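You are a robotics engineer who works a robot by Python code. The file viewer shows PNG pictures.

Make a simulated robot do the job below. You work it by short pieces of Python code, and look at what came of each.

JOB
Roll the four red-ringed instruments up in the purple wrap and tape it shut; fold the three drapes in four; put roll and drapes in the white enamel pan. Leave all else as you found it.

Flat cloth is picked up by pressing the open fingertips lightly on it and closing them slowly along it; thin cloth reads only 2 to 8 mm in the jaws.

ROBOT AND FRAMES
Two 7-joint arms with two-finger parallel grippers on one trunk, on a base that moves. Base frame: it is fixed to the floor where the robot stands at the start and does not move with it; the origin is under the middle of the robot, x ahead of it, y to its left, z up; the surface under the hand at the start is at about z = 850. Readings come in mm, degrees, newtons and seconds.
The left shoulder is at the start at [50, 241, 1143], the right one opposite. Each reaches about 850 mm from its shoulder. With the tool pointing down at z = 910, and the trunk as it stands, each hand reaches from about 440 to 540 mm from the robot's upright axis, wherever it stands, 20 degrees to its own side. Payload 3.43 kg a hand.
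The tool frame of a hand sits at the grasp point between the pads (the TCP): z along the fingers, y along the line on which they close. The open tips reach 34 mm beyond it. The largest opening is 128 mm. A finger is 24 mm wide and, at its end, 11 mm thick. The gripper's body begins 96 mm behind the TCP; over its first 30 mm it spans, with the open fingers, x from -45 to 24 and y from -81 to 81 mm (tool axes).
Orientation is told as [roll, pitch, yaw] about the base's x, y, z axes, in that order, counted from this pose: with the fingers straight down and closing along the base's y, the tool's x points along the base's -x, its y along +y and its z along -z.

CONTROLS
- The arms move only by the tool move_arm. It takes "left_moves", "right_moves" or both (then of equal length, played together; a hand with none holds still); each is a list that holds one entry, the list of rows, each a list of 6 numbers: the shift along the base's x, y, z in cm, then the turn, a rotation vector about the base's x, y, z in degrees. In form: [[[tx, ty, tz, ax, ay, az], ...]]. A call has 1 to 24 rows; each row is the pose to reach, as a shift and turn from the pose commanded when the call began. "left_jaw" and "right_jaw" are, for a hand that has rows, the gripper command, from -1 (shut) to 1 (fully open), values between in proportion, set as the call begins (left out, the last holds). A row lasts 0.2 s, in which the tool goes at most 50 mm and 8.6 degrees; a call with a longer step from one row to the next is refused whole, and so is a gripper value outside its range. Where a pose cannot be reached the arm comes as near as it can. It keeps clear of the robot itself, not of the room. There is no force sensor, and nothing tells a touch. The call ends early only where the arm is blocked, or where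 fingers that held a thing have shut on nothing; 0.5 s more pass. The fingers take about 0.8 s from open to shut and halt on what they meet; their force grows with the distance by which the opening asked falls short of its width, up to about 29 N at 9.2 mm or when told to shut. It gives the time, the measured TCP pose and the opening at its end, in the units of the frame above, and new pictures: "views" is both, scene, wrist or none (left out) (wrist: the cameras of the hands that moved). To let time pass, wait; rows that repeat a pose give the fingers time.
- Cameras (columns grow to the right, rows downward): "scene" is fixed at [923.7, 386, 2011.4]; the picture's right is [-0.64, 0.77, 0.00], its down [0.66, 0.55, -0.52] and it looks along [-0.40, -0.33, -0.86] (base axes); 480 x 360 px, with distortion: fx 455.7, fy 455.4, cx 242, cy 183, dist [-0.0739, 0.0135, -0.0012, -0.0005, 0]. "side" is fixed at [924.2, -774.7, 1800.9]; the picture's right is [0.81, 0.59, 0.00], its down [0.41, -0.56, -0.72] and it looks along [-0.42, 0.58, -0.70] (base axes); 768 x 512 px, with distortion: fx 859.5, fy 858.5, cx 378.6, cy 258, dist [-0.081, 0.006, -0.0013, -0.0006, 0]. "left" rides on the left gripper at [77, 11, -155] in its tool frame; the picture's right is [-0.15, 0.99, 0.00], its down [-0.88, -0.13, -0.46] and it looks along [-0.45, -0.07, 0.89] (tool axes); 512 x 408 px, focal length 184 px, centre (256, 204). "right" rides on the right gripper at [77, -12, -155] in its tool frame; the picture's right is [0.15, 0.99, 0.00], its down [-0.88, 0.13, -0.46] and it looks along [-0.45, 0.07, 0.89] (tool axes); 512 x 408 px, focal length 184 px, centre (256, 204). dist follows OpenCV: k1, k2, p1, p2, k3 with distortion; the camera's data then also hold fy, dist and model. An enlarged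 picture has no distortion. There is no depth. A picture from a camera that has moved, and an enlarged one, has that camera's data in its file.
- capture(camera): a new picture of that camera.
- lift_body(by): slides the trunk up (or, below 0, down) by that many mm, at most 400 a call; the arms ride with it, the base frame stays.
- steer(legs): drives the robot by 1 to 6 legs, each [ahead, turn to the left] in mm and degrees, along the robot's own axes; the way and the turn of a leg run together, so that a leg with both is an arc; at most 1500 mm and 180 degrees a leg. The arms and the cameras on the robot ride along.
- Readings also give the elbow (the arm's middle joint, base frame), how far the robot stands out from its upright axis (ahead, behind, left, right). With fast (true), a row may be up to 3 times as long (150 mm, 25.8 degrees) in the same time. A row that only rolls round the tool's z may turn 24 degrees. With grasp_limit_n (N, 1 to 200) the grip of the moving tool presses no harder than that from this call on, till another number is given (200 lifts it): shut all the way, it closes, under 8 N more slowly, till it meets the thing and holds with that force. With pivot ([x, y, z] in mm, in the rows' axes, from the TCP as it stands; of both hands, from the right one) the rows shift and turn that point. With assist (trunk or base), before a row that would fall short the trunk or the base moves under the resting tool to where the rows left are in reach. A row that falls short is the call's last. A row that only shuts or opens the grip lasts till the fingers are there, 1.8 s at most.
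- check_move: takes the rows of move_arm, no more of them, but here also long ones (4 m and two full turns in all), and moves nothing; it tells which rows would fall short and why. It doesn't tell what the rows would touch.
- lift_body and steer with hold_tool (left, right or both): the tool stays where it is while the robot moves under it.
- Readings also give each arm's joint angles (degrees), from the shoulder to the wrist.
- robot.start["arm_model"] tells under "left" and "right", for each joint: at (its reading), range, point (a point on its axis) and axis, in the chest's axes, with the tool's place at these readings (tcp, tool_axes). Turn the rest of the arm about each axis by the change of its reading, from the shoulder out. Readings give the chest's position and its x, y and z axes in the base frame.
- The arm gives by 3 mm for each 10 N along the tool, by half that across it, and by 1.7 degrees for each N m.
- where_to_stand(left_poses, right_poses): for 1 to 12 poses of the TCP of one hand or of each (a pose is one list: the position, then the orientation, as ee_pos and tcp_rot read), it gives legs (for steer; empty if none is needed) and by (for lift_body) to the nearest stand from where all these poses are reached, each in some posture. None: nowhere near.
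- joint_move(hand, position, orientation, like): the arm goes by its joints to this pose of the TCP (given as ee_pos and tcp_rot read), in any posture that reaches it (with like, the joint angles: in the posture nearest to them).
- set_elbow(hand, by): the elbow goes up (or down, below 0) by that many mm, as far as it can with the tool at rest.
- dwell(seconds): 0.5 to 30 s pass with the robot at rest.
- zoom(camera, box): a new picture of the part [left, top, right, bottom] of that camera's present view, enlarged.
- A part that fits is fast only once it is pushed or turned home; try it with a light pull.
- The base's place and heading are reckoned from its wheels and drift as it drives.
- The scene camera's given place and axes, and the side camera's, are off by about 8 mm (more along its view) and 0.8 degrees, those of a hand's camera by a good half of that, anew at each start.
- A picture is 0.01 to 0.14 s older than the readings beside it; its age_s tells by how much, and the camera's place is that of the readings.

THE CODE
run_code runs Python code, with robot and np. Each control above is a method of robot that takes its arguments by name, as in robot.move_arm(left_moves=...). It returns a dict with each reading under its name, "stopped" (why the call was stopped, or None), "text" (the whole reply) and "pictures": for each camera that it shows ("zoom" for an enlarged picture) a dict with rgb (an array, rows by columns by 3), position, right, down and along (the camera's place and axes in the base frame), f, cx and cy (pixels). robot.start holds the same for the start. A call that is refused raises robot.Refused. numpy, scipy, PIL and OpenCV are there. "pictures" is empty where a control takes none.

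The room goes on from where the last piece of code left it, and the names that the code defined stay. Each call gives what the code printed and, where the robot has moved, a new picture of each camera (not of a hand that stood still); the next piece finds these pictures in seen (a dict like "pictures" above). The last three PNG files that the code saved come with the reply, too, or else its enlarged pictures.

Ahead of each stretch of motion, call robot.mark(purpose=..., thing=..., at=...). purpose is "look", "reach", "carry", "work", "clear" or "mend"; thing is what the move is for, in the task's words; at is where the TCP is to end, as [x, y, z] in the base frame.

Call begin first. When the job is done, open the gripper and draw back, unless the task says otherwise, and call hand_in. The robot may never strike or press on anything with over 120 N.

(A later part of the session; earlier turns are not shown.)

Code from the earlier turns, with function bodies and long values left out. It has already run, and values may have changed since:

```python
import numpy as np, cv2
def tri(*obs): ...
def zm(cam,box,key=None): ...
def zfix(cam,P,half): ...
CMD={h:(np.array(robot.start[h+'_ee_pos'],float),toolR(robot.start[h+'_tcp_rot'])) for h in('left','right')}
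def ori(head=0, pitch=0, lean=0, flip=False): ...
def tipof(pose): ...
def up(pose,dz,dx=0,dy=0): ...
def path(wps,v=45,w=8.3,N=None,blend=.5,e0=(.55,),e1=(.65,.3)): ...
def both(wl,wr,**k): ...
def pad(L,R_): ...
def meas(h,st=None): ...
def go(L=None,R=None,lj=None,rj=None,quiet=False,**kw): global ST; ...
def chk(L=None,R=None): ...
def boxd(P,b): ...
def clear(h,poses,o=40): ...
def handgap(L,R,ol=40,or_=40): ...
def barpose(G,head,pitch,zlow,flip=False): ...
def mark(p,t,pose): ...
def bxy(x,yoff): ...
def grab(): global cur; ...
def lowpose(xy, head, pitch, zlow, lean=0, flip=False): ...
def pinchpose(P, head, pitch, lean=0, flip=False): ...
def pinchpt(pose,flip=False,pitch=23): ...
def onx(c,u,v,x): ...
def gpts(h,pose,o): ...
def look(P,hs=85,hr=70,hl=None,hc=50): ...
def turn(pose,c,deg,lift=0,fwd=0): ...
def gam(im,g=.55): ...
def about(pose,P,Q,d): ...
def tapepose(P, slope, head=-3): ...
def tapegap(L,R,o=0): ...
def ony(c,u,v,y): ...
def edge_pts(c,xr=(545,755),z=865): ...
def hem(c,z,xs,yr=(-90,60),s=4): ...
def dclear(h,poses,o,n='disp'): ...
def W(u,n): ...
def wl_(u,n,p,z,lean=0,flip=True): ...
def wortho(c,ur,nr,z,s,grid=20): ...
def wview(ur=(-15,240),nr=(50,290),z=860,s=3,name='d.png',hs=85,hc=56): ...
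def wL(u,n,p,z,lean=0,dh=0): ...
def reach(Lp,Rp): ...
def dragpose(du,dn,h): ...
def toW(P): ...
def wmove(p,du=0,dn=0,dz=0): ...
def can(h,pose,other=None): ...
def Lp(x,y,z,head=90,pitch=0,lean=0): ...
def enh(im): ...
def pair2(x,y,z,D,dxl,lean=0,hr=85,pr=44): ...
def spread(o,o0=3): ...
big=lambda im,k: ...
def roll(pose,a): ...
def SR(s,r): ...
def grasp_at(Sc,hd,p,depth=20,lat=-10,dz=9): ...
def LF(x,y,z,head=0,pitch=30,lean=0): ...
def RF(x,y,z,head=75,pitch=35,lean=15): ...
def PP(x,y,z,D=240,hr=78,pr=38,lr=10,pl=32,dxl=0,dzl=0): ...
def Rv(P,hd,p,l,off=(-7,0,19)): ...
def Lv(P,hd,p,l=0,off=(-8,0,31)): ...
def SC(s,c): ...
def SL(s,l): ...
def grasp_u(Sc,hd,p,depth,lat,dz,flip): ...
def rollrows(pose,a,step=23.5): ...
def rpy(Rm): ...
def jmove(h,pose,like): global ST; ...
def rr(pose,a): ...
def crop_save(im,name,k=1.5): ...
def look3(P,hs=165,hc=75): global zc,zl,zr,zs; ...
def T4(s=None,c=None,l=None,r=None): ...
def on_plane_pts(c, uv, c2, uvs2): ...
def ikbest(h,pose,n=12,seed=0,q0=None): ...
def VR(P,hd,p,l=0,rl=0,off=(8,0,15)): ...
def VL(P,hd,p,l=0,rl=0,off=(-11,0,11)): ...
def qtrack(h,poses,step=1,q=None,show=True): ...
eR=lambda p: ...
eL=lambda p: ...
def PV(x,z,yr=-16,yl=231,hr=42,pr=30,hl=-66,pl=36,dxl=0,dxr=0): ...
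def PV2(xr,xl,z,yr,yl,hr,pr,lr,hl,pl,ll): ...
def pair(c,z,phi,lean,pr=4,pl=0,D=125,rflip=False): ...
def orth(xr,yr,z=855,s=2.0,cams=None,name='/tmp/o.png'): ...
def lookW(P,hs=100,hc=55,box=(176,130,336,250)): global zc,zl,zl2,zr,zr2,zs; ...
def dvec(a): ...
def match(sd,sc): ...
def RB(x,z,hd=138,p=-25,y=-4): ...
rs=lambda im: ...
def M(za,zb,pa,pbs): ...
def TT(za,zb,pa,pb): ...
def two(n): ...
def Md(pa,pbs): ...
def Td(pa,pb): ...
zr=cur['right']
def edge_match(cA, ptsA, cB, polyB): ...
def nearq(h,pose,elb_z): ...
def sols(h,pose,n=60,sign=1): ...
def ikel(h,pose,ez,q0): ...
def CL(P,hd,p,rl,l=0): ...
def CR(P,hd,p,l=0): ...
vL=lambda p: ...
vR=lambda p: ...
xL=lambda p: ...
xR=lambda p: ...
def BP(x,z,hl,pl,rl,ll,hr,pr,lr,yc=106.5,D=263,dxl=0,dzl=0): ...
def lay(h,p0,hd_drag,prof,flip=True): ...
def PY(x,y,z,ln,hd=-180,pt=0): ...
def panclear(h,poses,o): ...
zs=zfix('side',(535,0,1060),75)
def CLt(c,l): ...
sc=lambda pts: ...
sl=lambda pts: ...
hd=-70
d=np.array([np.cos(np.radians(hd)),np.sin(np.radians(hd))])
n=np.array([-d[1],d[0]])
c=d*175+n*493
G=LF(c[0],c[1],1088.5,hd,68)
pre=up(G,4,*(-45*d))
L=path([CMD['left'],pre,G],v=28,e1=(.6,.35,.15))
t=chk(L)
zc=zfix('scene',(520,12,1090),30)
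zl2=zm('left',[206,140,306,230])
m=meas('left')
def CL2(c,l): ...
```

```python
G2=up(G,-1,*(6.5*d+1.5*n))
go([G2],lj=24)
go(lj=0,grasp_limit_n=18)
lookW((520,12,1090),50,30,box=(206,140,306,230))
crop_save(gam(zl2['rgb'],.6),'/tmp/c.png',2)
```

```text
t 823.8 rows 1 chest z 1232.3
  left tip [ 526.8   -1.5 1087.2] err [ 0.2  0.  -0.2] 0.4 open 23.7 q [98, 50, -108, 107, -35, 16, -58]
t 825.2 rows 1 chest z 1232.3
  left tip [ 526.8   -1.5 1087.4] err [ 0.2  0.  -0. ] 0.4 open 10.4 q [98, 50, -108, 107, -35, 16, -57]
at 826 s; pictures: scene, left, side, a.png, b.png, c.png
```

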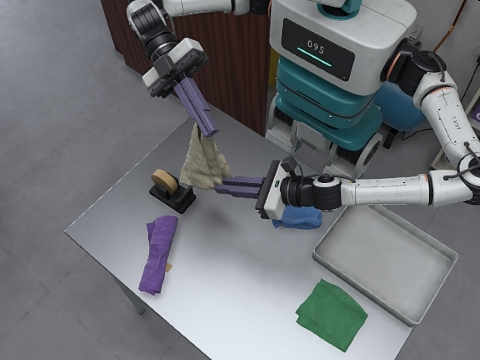

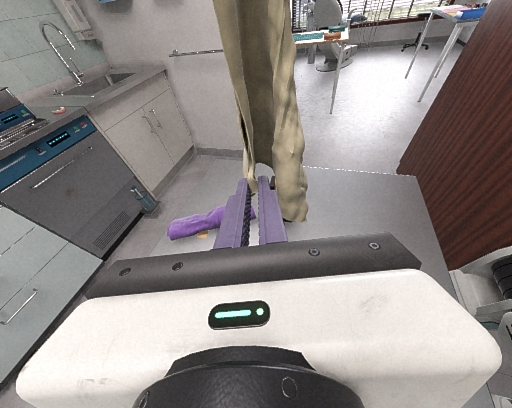

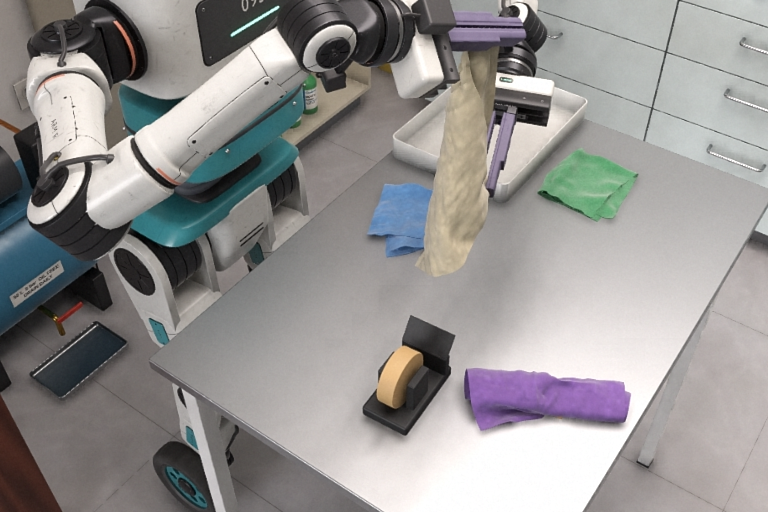

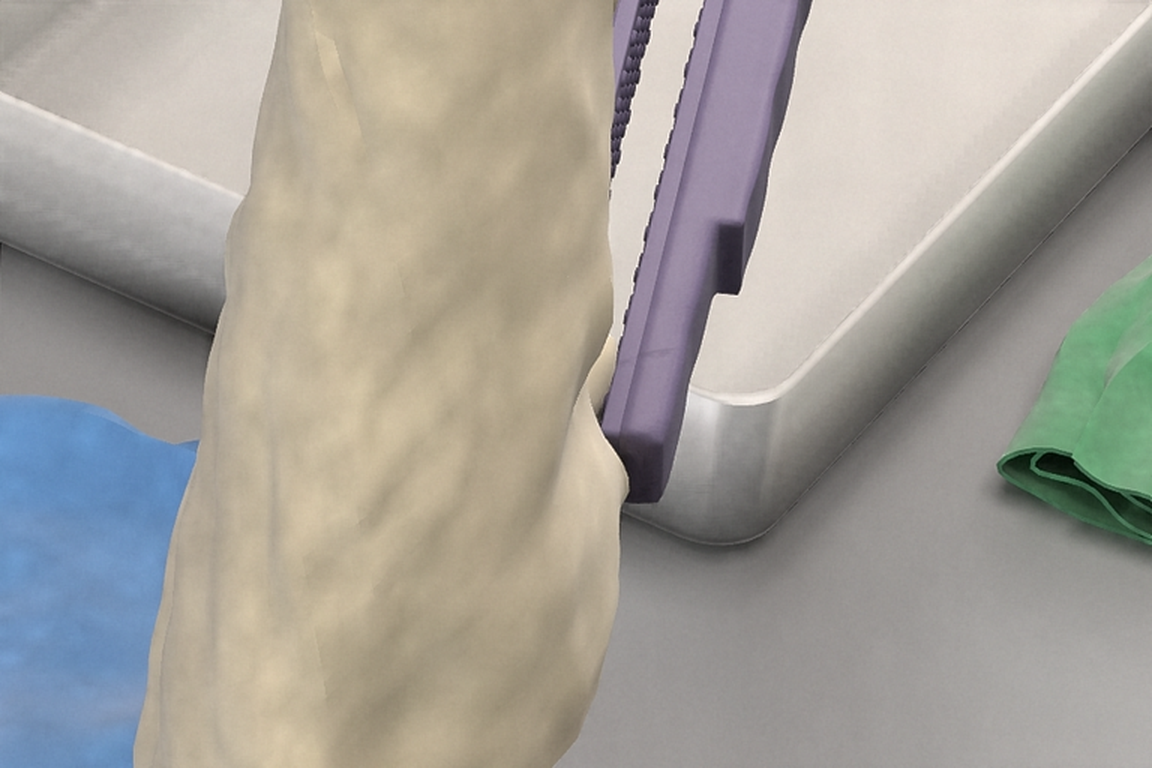

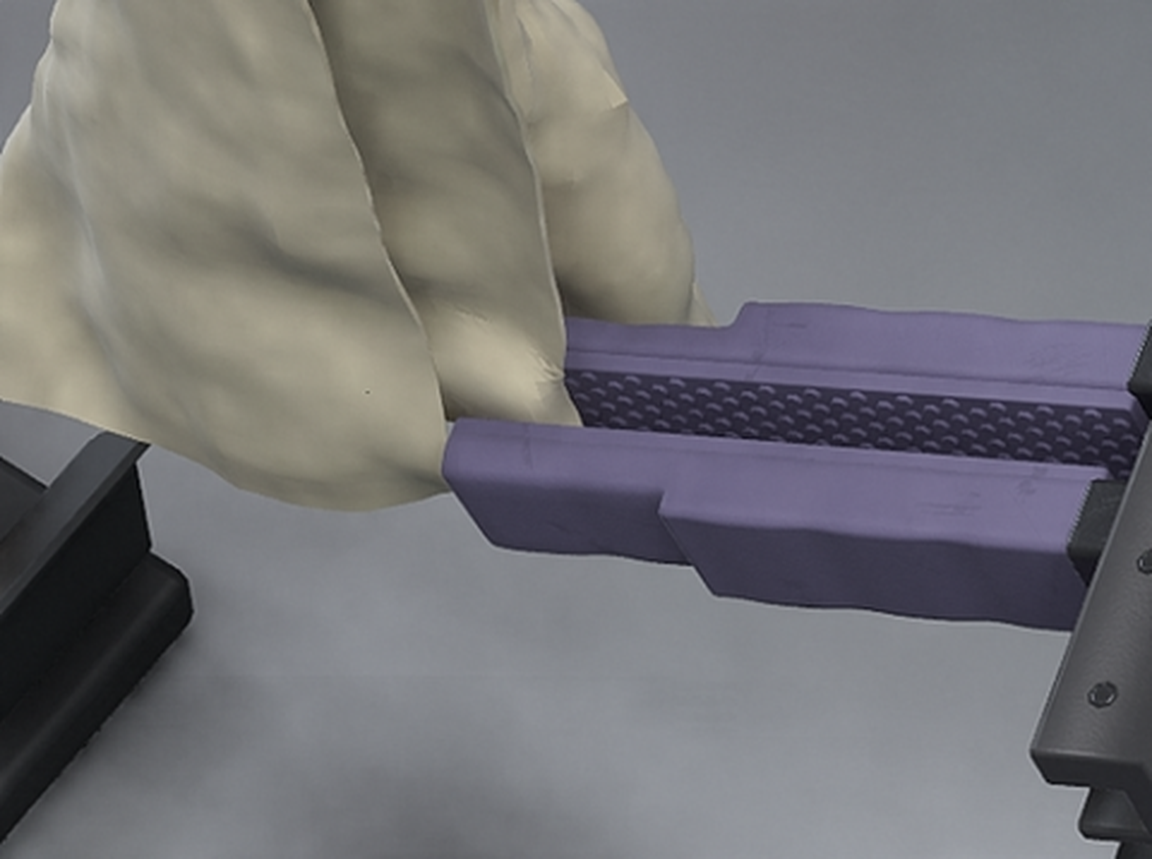

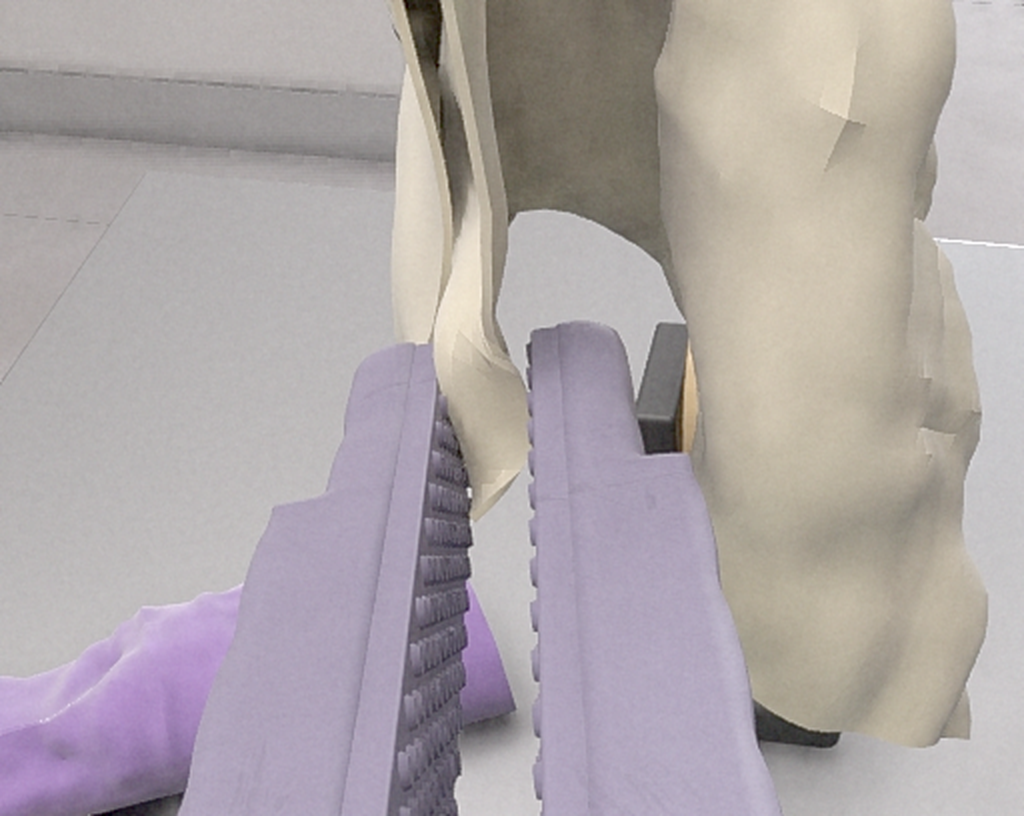

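```python
tp=tipof(CMD['left'])
E1=LF(tp[0]-12,tp[1]+50,tp[2]+22,-58,62)
L=path([CMD['left'],E1],v=16)
mark('work','beige drape',E1)
go(L)
lookW((520,40,1110),70,35,box=(206,140,306,230))
crop_save(gam(zl2['rgb'],.6),'/tmp/c.png',2)
```

```text
t 827.9 rows 5 chest z 1232.3
  left tip [ 515.    49.1 1109.5] err [ 0.3  0.6 -0.1] 0.1 open 9.6 q [131, 49, -140, 120, -38, 3, -37]
at 831 s; pictures: scene, left, side, a.png, b.png, c.png
```

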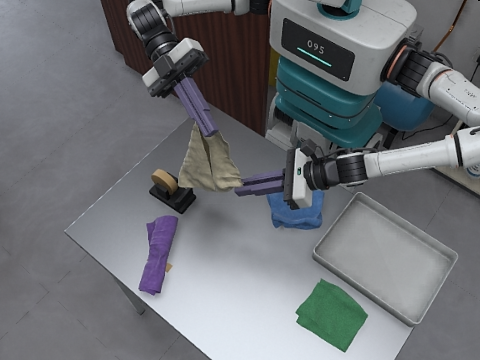

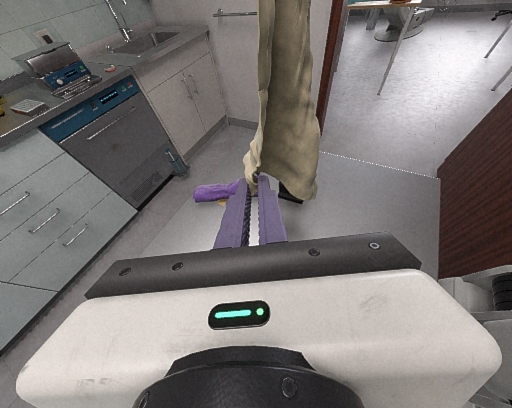

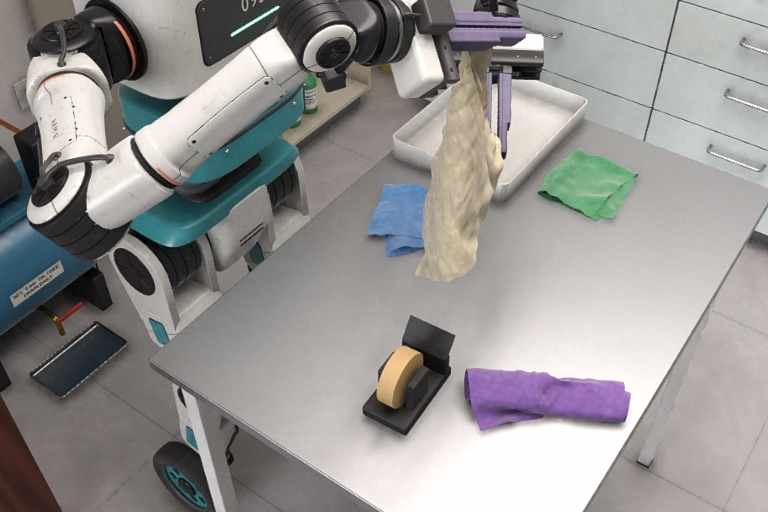

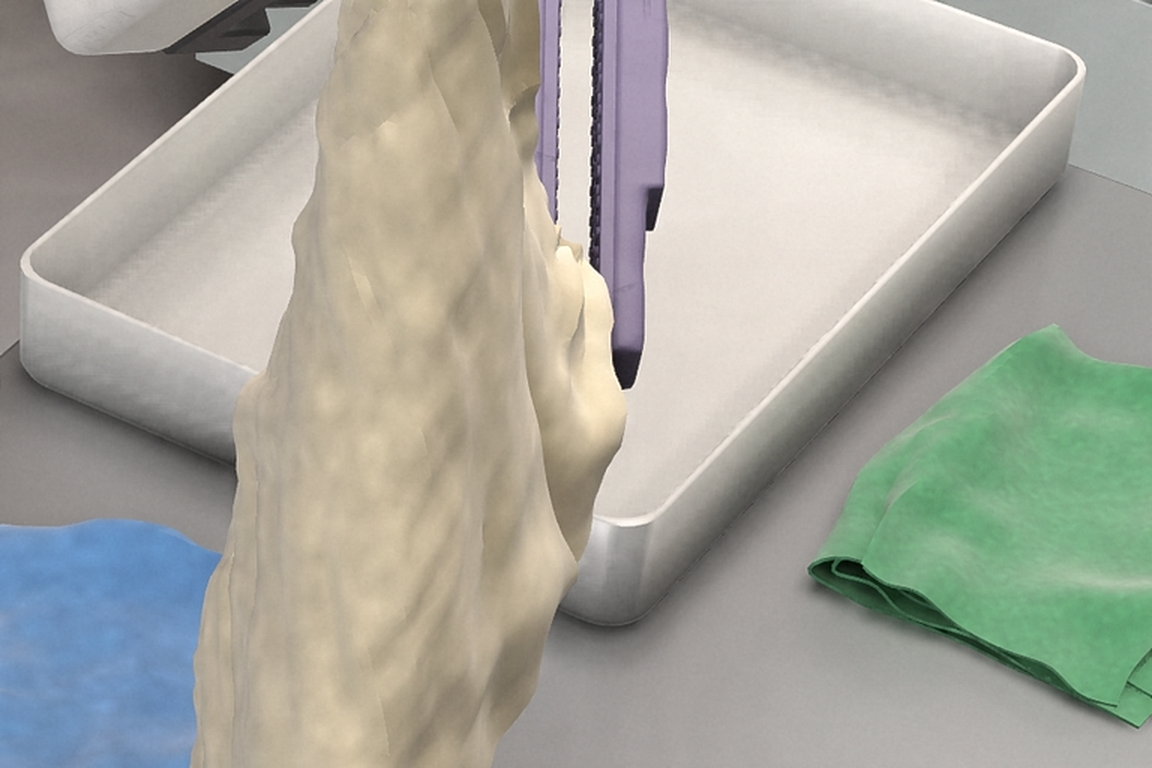

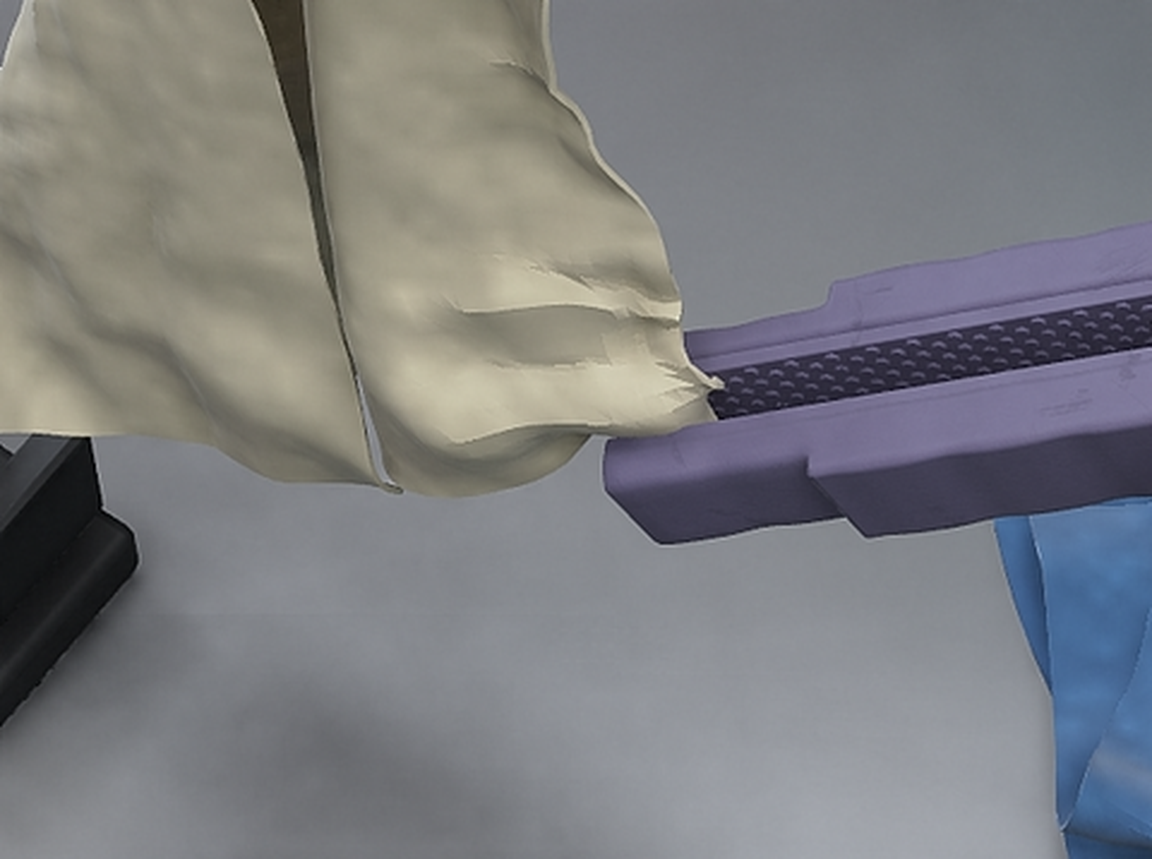

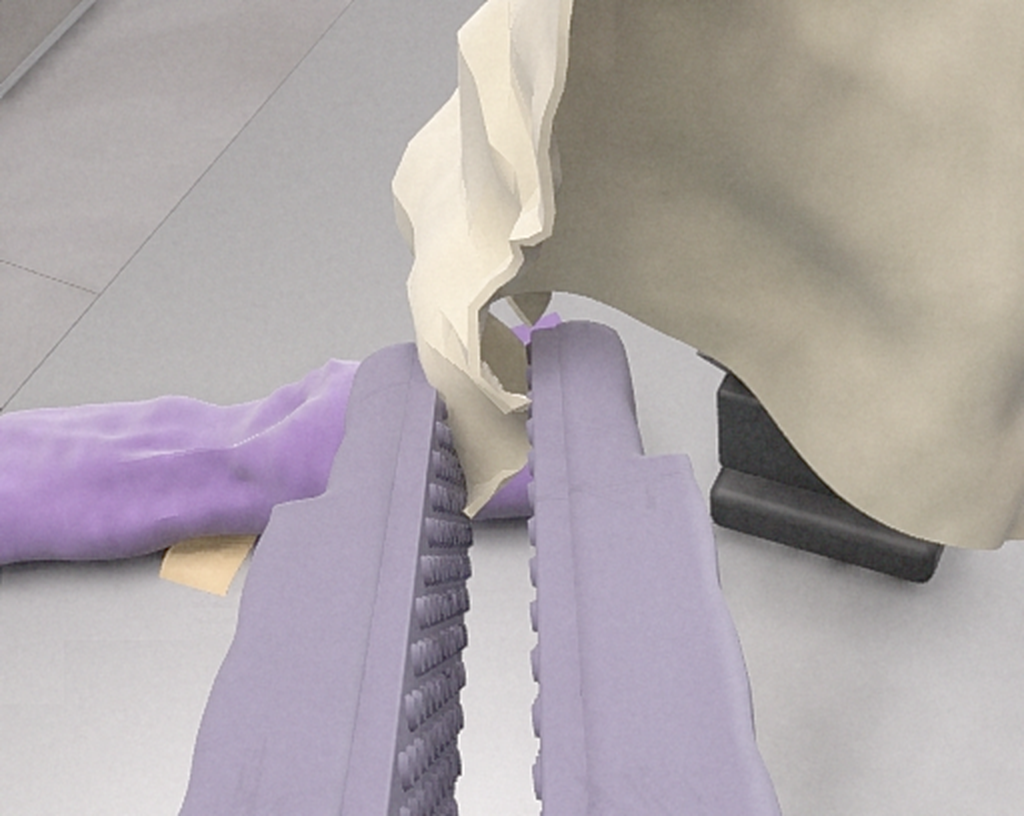

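```python
eRo=np.array([12,0,24.8]); eLo=np.array([12,0,15.])
eL=lambda p:p[0]+p[1]@eLo; eR=lambda p:p[0]+p[1]@eRo
def XL(P,hd,p,l): Rm=ori(hd,p,l,True); return (np.array(P,float)-Rm@eLo,Rm)
def XR(P,hd,p,l): Rm=ori(hd,p,l,True); return (np.array(P,float)-Rm@eRo,Rm)
print('at pinch',np.linalg.norm(eL(G2)-eR(CMD['right'])),'now',np.linalg.norm(eL(CMD['left'])-eR(CMD['right'])),eL(CMD['left']),eR(CMD['right']))
EL=XL((640,200,1222),-82,22,-34); ER=XR((640,2,1222),88,27,50)
mr=roll(RF(590,10,1298,55,64,0),108)
wl=[CMD['left'],XL((565,150,1190),-68,45,-15),EL]; wr=[CMD['right'],mr,ER]
L,R=both(wl,wr,v=26,w=7.5,e0=(.4,.75),e1=(.7,.45,.2))
print([round(np.linalg.norm(eL(a)-eR(b))) for a,b in zip(L,R)])
print([round(max(eL(a)[2]-305,eR(b)[2]-385)) for a,b in zip(L,R)])
t=chk(L,R); qtrack('left',L,4); qtrack('right',R,4); handgap(L,R,10,3)
```

```text
at pinch 208.7162875708867 now 193.6690243659528 [ 508.85011346   58.0239951  1129.01533081] [ 533.78758706    6.74677153 1314.10033764]
[191, 186, 181, 177, 173, 171, 169, 168, 169, 170, 174, 179, 186, 192, 196, 198]
[928, 926, 923, 921, 917, 912, 906, 899, 890, 893, 899, 904, 910, 913, 916, 917]
chk 16 every row is in reach
   [133, 49, -140, 119, -38, 5, -37] 0.2 0.0 [216.0, 467.0, 1362.0]
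   [137, 51, -137, 110, -39, 24, -42] 0.0 0.0 [202.0, 472.0, 1371.0]
   [139, 47, -135, 97, -42, 39, -50] 0.0 0.0 [205.0, 458.0, 1388.0]
   [140, 39, -136, 86, -48, 46, -58] 0.0 0.0 [221.0, 426.0, 1411.0]
   [140, 36, -136, 82, -51, 47, -61] 0.0 0.0 [227.0, 414.0, 1417.0]
   [91, 40, -59, 95, -71, 51, -151] 0.1 0.0 [299.0, -426.0, 1244.0]
   [98, 39, -67, 96, -82, 49, -115] 0.0 0.0 [299.0, -423.0, 1271.0]
   [102, 37, -75, 96, -96, 50, -76] 0.0 0.0 [303.0, -411.0, 1287.0]
   [102, 32, -80, 95, -109, 56, -40] 0.0 0.0 [317.0, -388.0, 1289.0]
   [101, 29, -80, 92, -111, 59, -30] 0.0 0.0 [324.0, -376.0, 1288.0]
handgap (np.float64(140.9), 0, 'cam', 'fing')
at 831 s; pictures: scene, side
```

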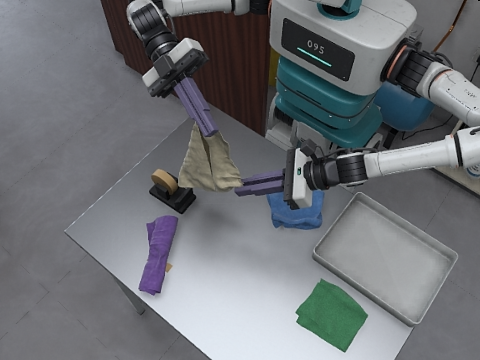

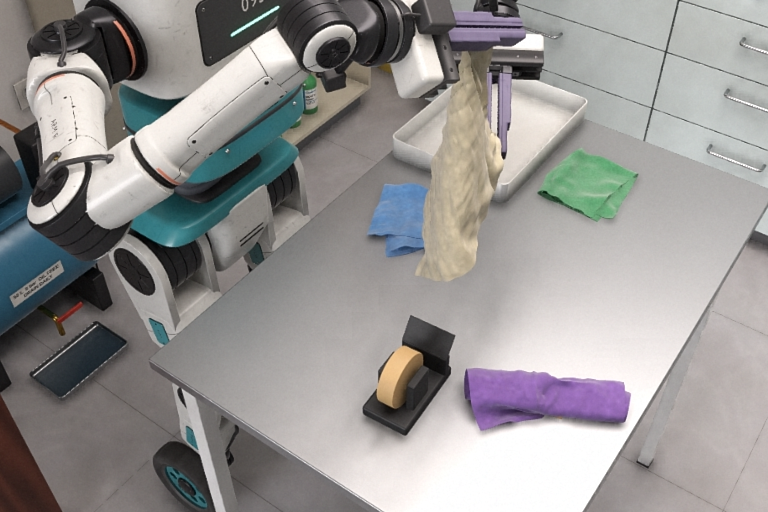

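```python
EL=XL((640,203,1222),-82,22,-34); ER=XR((640,-1,1222),88,27,50)
wl=[CMD['left'],XL((565,158,1190),-68,45,-15),EL]; wr=[CMD['right'],mr,ER]
L,R=both(wl,wr,v=26,w=7.5,e0=(.4,.75),e1=(.7,.45,.2))
print(max(round(np.linalg.norm(eL(a)-eR(b))) for a,b in zip(L,R)))
t=chk(L,R)
if 'every row' in t:
    mark('work','beige drape',EL)
    go(L,R); robot.dwell(seconds=.8)
    look3((640,100,1060),190,105)
```

```text
204
chk 16 every row is in reach
t 834.2 rows 16 chest z 1228.9
  left tip [ 651.3  208.8 1203.7] err [-0.4  0.2 -0. ] 0.4 open 2.6 q [133, 41, -124, 82, -62, 53, -56]
  right tip [ 649.7   -7.2 1213.7] err [-0.6  0.8  0.4] 0.3 open 1.9 q [102, 30, -81, 93, -111, 59, -30]
at 836 s; pictures: scene, right, left, side, a.png, b.png, c.png
```

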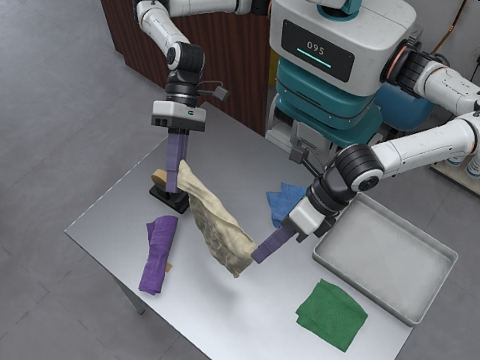

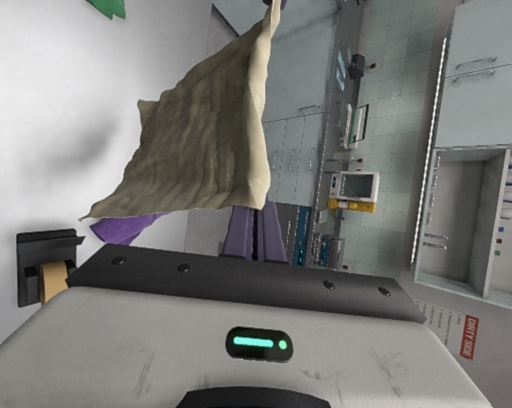

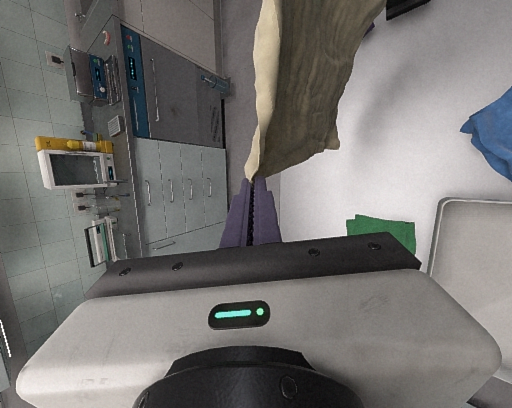

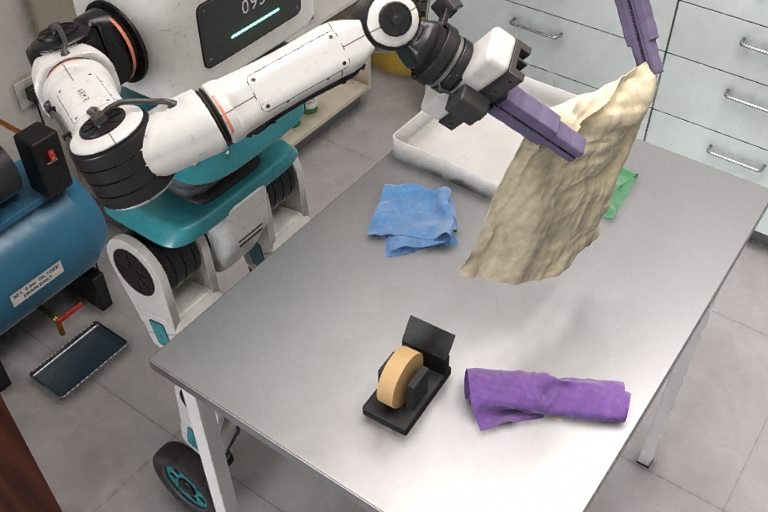

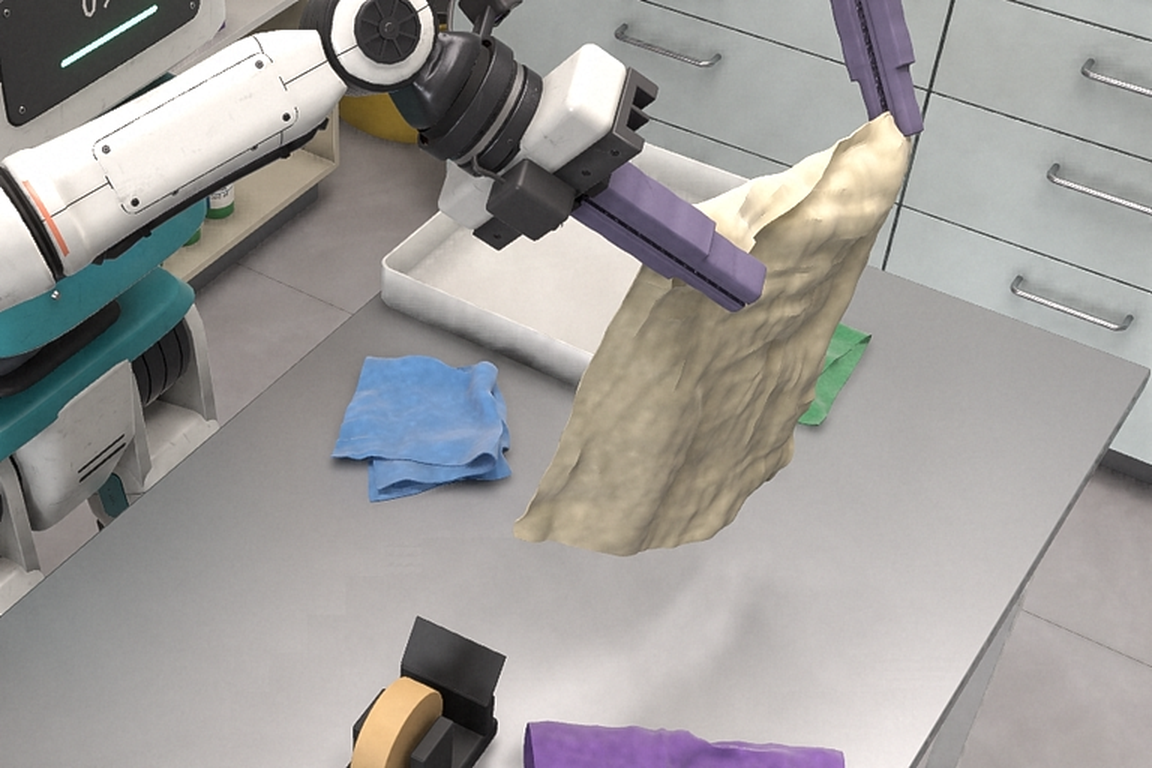

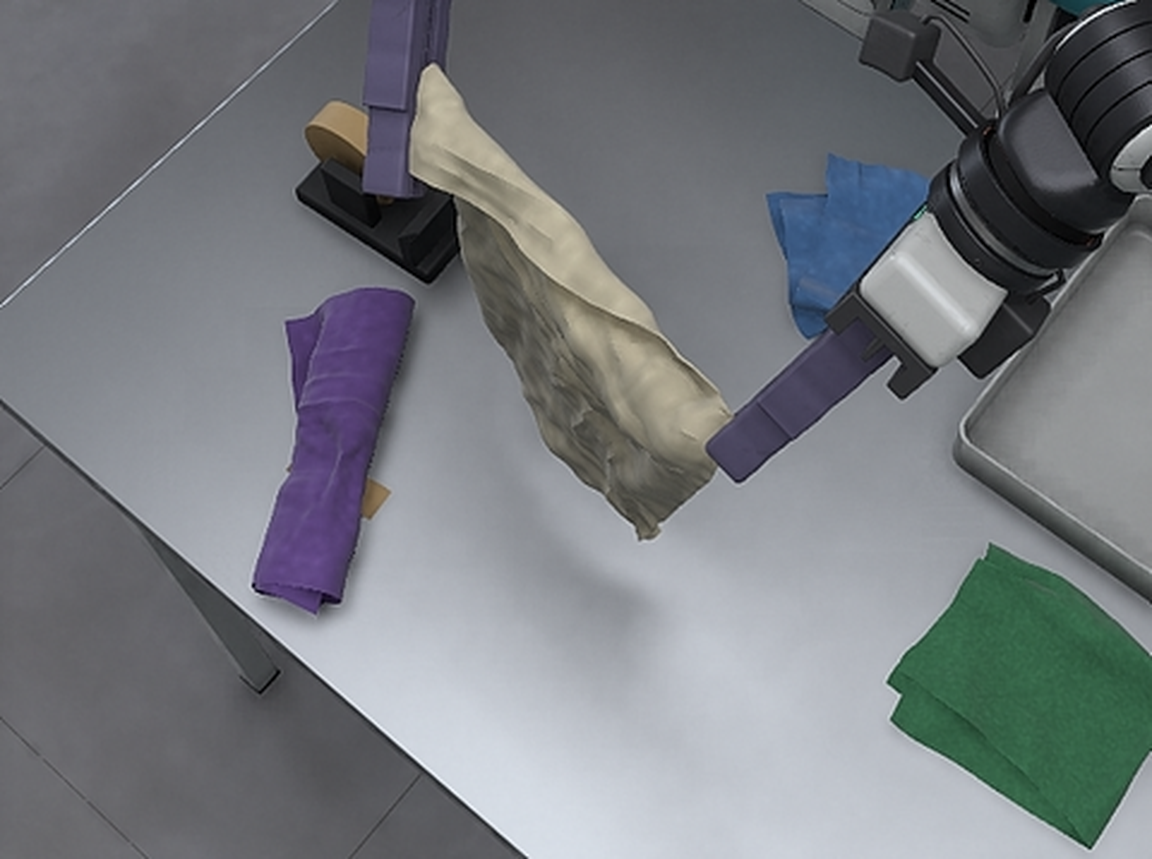

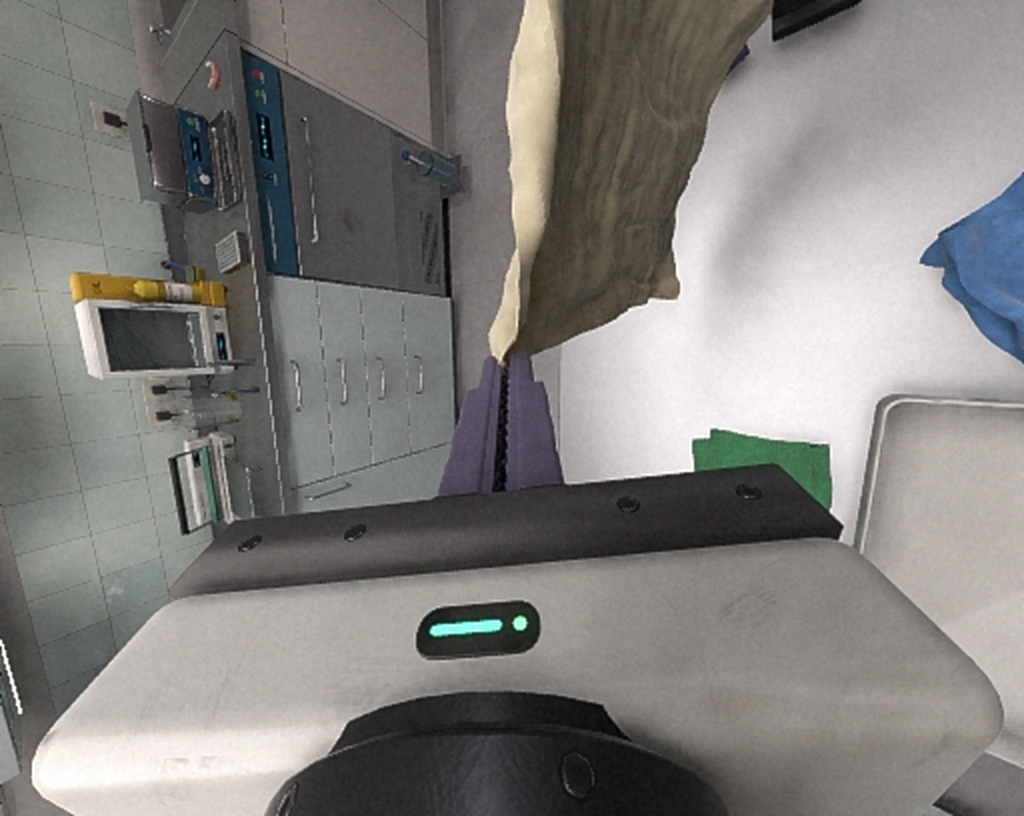

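```python
print('D',T4(s=(515,530),r=(78,219))); print('C',T4(c=(645,540),l=(678,296),r=(137,103)))
ss=lambda pts:[(a/1.5,b/1.5) for a,b in pts]
edge_match(zs,ss([(560,545),(625,555),(680,545),(730,520),(765,485),(790,460)]),zr,[(78,219),(95,205),(112,192),(126,170),(138,148),(142,125),(137,103)])
print(eL(CMD['left']),eR(CMD['right']))
zr2=zm('right',[60,0,320,230]); crop_save(gam(zr2['rgb'],.7),'/tmp/c.png',2)
```

```text
D (array([ 544.5,  -69.7, 1006.4]), array([2.1, 2.1]))
C (array([630.6, 141.3, 921.8]), array([4.6, 2.9, 2.2]))
[373. 363.] [([566.8, -50.3, 989.3], 0.1), ([566.8, -50.3, 989.3], 0.1)] min 0.1
[417. 370.] [([598.3, -13.5, 967.8], 0.1), ([598.3, -13.5, 967.8], 0.1)] min 0.1
[453. 363.] [([619.4, 30.3, 954.0], 0.2), ([619.4, 30.3, 954.0], 0.2)] min 0.2
[487. 347.] [([633.0, 82.5, 944.3], 0.0), ([633.0, 82.5, 944.3], 0.0)] min 0.0
[510. 323.] [] min 3.2
[527. 307.] [] min 15.2
[ 640.  203. 1222.] [ 6.400e+02 -1.000e+00  1.222e+03]
at 836 s; pictures: c.png
```

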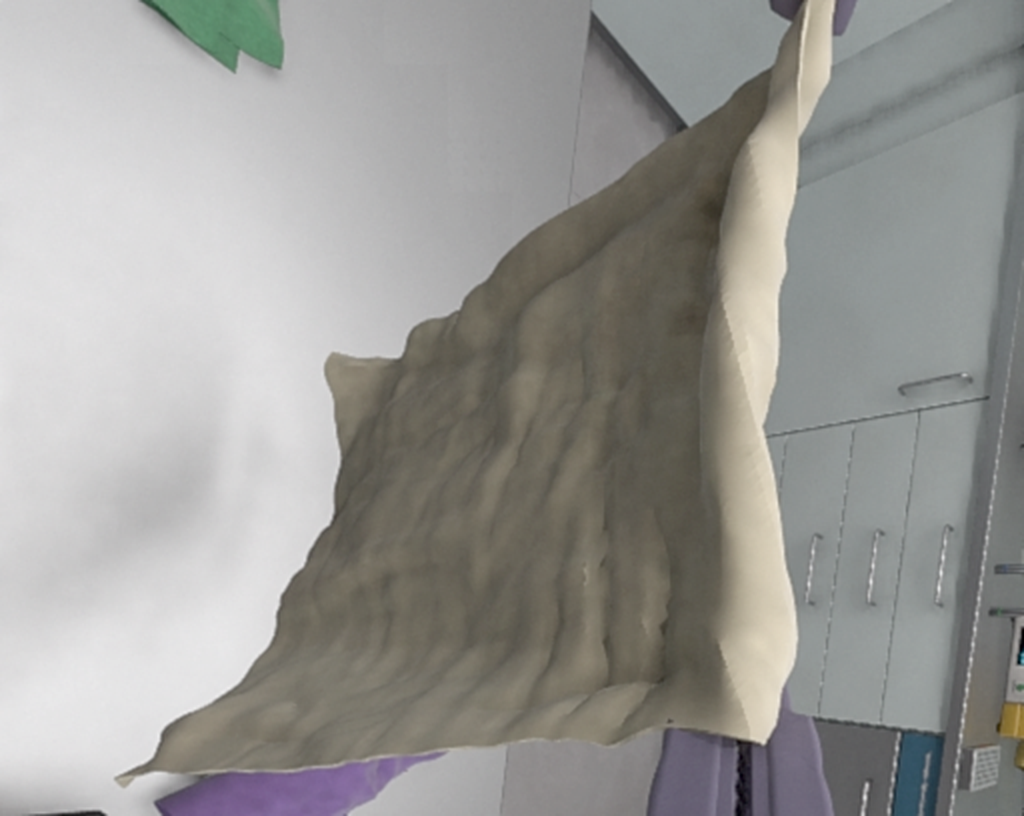

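```python
from scipy.spatial.transform import Rotation as Rot
vRo=np.array([-11.6,0,13.8]); vLo=np.array([-8,0,18.])
def MP(x,z,th,tilt,ll,y0=-25,sf=65,pl=-8,hl=-90,D=205,dl=(0,0,0),dr=(0,0,0)):
    # (x,y0,z): right side edge, sf below the top corner; th: sheet's slope from upright towards +x
    a=np.radians(th); t=np.array([np.sin(a),0,np.cos(a)]); Y=np.array([0,1.,0]); P1=np.array([x,y0,z],float)
    c,s=np.cos(np.radians(65)),np.sin(np.radians(65)); f=c*Y+s*t; u=s*Y-c*t
    Rm=np.column_stack([u,np.cross(f,u),f]); ax=250*Y+(sf-10)*t; ax/=np.linalg.norm(ax)
    Q=Rot.from_rotvec(ax*np.radians(tilt-th)).as_matrix()
    V=P1+Q@(sf*t); Rm=Q@Rm; r=(V-Rm@vRo+dr,Rm)
    Rl=ori(hl,pl,ll,True); l=(P1+250*Y+sf*t-Rl@vLo+dl,Rl)
    g=eL(l)-eR(r); dy=np.sqrt(D*D-g[0]**2-g[2]**2)-g[1]
    return up(l,0,0,dy),r
l,r=MP(655,1125,0,125,-30)
print(tipof(l),tipof(r),eL(l),eR(r),r[1][:,2].round(2),r[1][:,0].round(2)); print(can('left',l,r),can('right',r,l))
K=[MP(655,1125,0,125,-30),MP(610,1095,-8,125,-30),MP(530,1025,-12,125,-25),MP(452,950,-3,125,-15),MP(470,945,25,130,-8),MP(505,912,62,135,0),MP(545,890,100,140,8)]
for k in K: print(tipof(k[0]).round(),tipof(k[1]).round(),k[1][1][:,2].round(2),can('left',k[0],k[1]),can('right',k[1],k[0]))
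L,R=both([CMD['left']]+[k[0] for k in K],[CMD['right']]+[k[1] for k in K],v=24,w=5)
qtrack('left',L,5); qtrack('right',R,5); clear('left',L,3); clear('right',R,3); handgap(L,R,3,3)
```

```text
[ 663.47883695  213.53128285 1175.31422361] [ 714.37273334   18.55589629 1092.01487693] [ 654.90632891  199.00377711 1190.16224309] [ 702.41505057   20.60802025 1101.03943288] [ 0.65  0.69 -0.31] [-0.5   0.7   0.51]
ok ok
[ 663.  214. 1175.] [ 714.   19. 1092.] [ 0.65  0.69 -0.31] ok ok
[ 609.  213. 1145.] [ 668.   20. 1062.] [ 0.63  0.71 -0.31] ok ok
[ 524.  213. 1073.] [588.  21. 992.] [ 0.62  0.72 -0.31] ok ok
[453. 213. 999.] [511.  19. 917.] [ 0.64  0.7  -0.31] ok ok
[500. 215. 987.] [529.  14. 906.] [ 0.67  0.64 -0.39] ok ok
[562. 218. 926.] [563.   5. 864.] [ 0.67  0.54 -0.5 ] ok ok
[607. 220. 862.] [598.  -2. 833.] [ 0.63  0.46 -0.63] ok ok
   [134, 39, -125, 81, -63, 54, -55] 0.0 0.0 [239.0, 424.0, 1395.0]
   [136, 22, -134, 80, -71, 63, -42] 0.0 0.0 [263.0, 345.0, 1430.0]
   [142, 28, -139, 106, -78, 58, -25] 0.0 0.0 [233.0, 376.0, 1441.0]
   [138, 29, -142, 117, -78, 56, -19] 0.0 0.0 [248.0, 381.0, 1423.0]
   [114, 20, -137, 77, -63, 66, -48] 0.0 0.0 [326.0, 334.0, 1336.0]
   [88, 3, -133, 24, -56, 82, -74] 0.2 0.0 [360.0, 242.0, 1206.0]
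   [88, 3, -133, 24, -56, 82, -74] 0.2 0.0 [360.0, 242.0, 1206.0]
   [100, 30, -81, 93, -112, 56, -31] 0.0 0.0 [323.0, -381.0, 1279.0]
   [83, 31, -82, 84, -113, 26, -42] 0.0 0.0 [323.0, -385.0, 1196.0]
   [66, 37, -77, 95, -131, 20, -35] 0.0 0.0 [290.0, -411.0, 1128.0]
   [44, 40, -66, 108, -155, 23, -27] 0.0 0.0 [228.0, -424.0, 1053.0]
   [24, 32, -52, 109, -161, 34, -33] 0.0 0.0 [171.0, -391.0, 985.0]
   [35, 24, -56, 91, -154, 45, -36] 0.2 0.0 [227.0, -350.0, 998.0]
   [35, 24, -56, 91, -154, 45, -36] 0.2 0.0 [227.0, -350.0, 998.0]
left clear {'fing-table': (8.2, 25)}
right clear {'fing-table': (-30.2, 25), 'body-table': (3.6, 25), 'body-disp': (0.0, 23), 'wrist-disp': (0.0, 24)}
handgap (np.float64(127.5), 5, 'cam', 'cam')
at 836 s; pictures: scene, side
```

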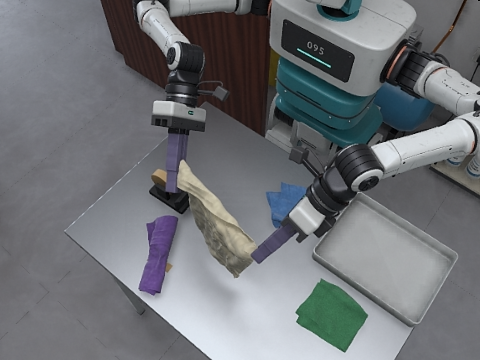

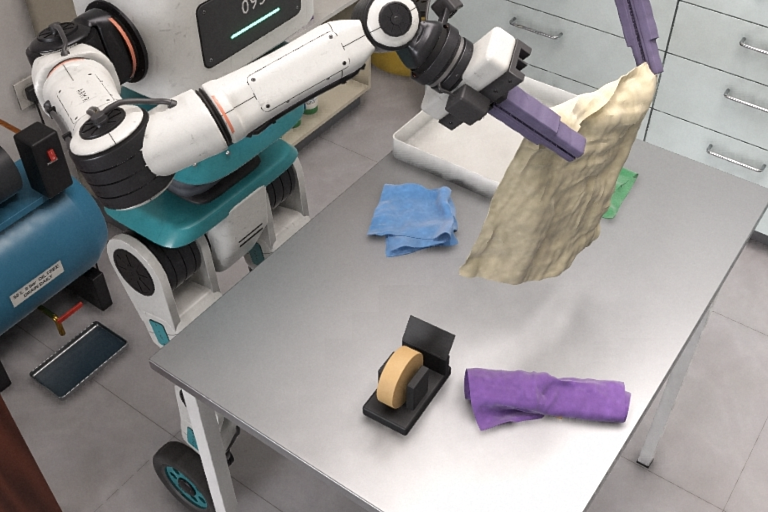

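```python
l,r=MP(675,1130,0,125,-30,y0=5)
L,R=both([CMD['left'],l],[CMD['right'],r],v=22,w=5,e0=(.4,.75),e1=(.7,.45,.2))
print([round(np.linalg.norm(eL(a)-eR(b))) for a,b in zip(L,R)])
t=chk(L,R); qtrack('left',L,100); qtrack('right',R,100)
if 'every row' in t:
    mark('work','beige drape',l)
    go(L,R); robot.dwell(seconds=.8)
    look3((665,130,1000),170,100)
    zr2=zm('right',[30,0,300,215]); crop_save(gam(zr2['rgb'],.7),'/tmp/c.png',2)
```

```text
[203, 200, 198, 197, 197, 198, 200, 203, 204, 205]
chk 10 every row is in reach
   [133, 40, -124, 81, -63, 53, -56] 0.1 0.0 [238.0, 428.0, 1391.0]
   [131, 21, -132, 66, -69, 66, -53] 0.0 0.0 [280.0, 339.0, 1413.0]
   [100, 30, -81, 92, -112, 57, -31] 0.1 0.0 [323.0, -379.0, 1283.0]
   [80, 23, -82, 71, -101, 19, -57] 0.0 0.0 [339.0, -344.0, 1181.0]
t 838.3 rows 10 chest z 1230.1
  left tip [ 683.6  243.5 1179.8] err [ 0.3  0.  -0.5] 0.3 open 2.6 q [128, 24, -125, 66, -76, 70, -52]
  right tip [ 733.7   48.4 1097.5] err [-0.7 -0.1  0.6] 0.3 open 1.9 q [80, 23, -82, 71, -102, 19, -55]
at 839 s; pictures: scene, right, left, side, a.png, b.png, c.png
```

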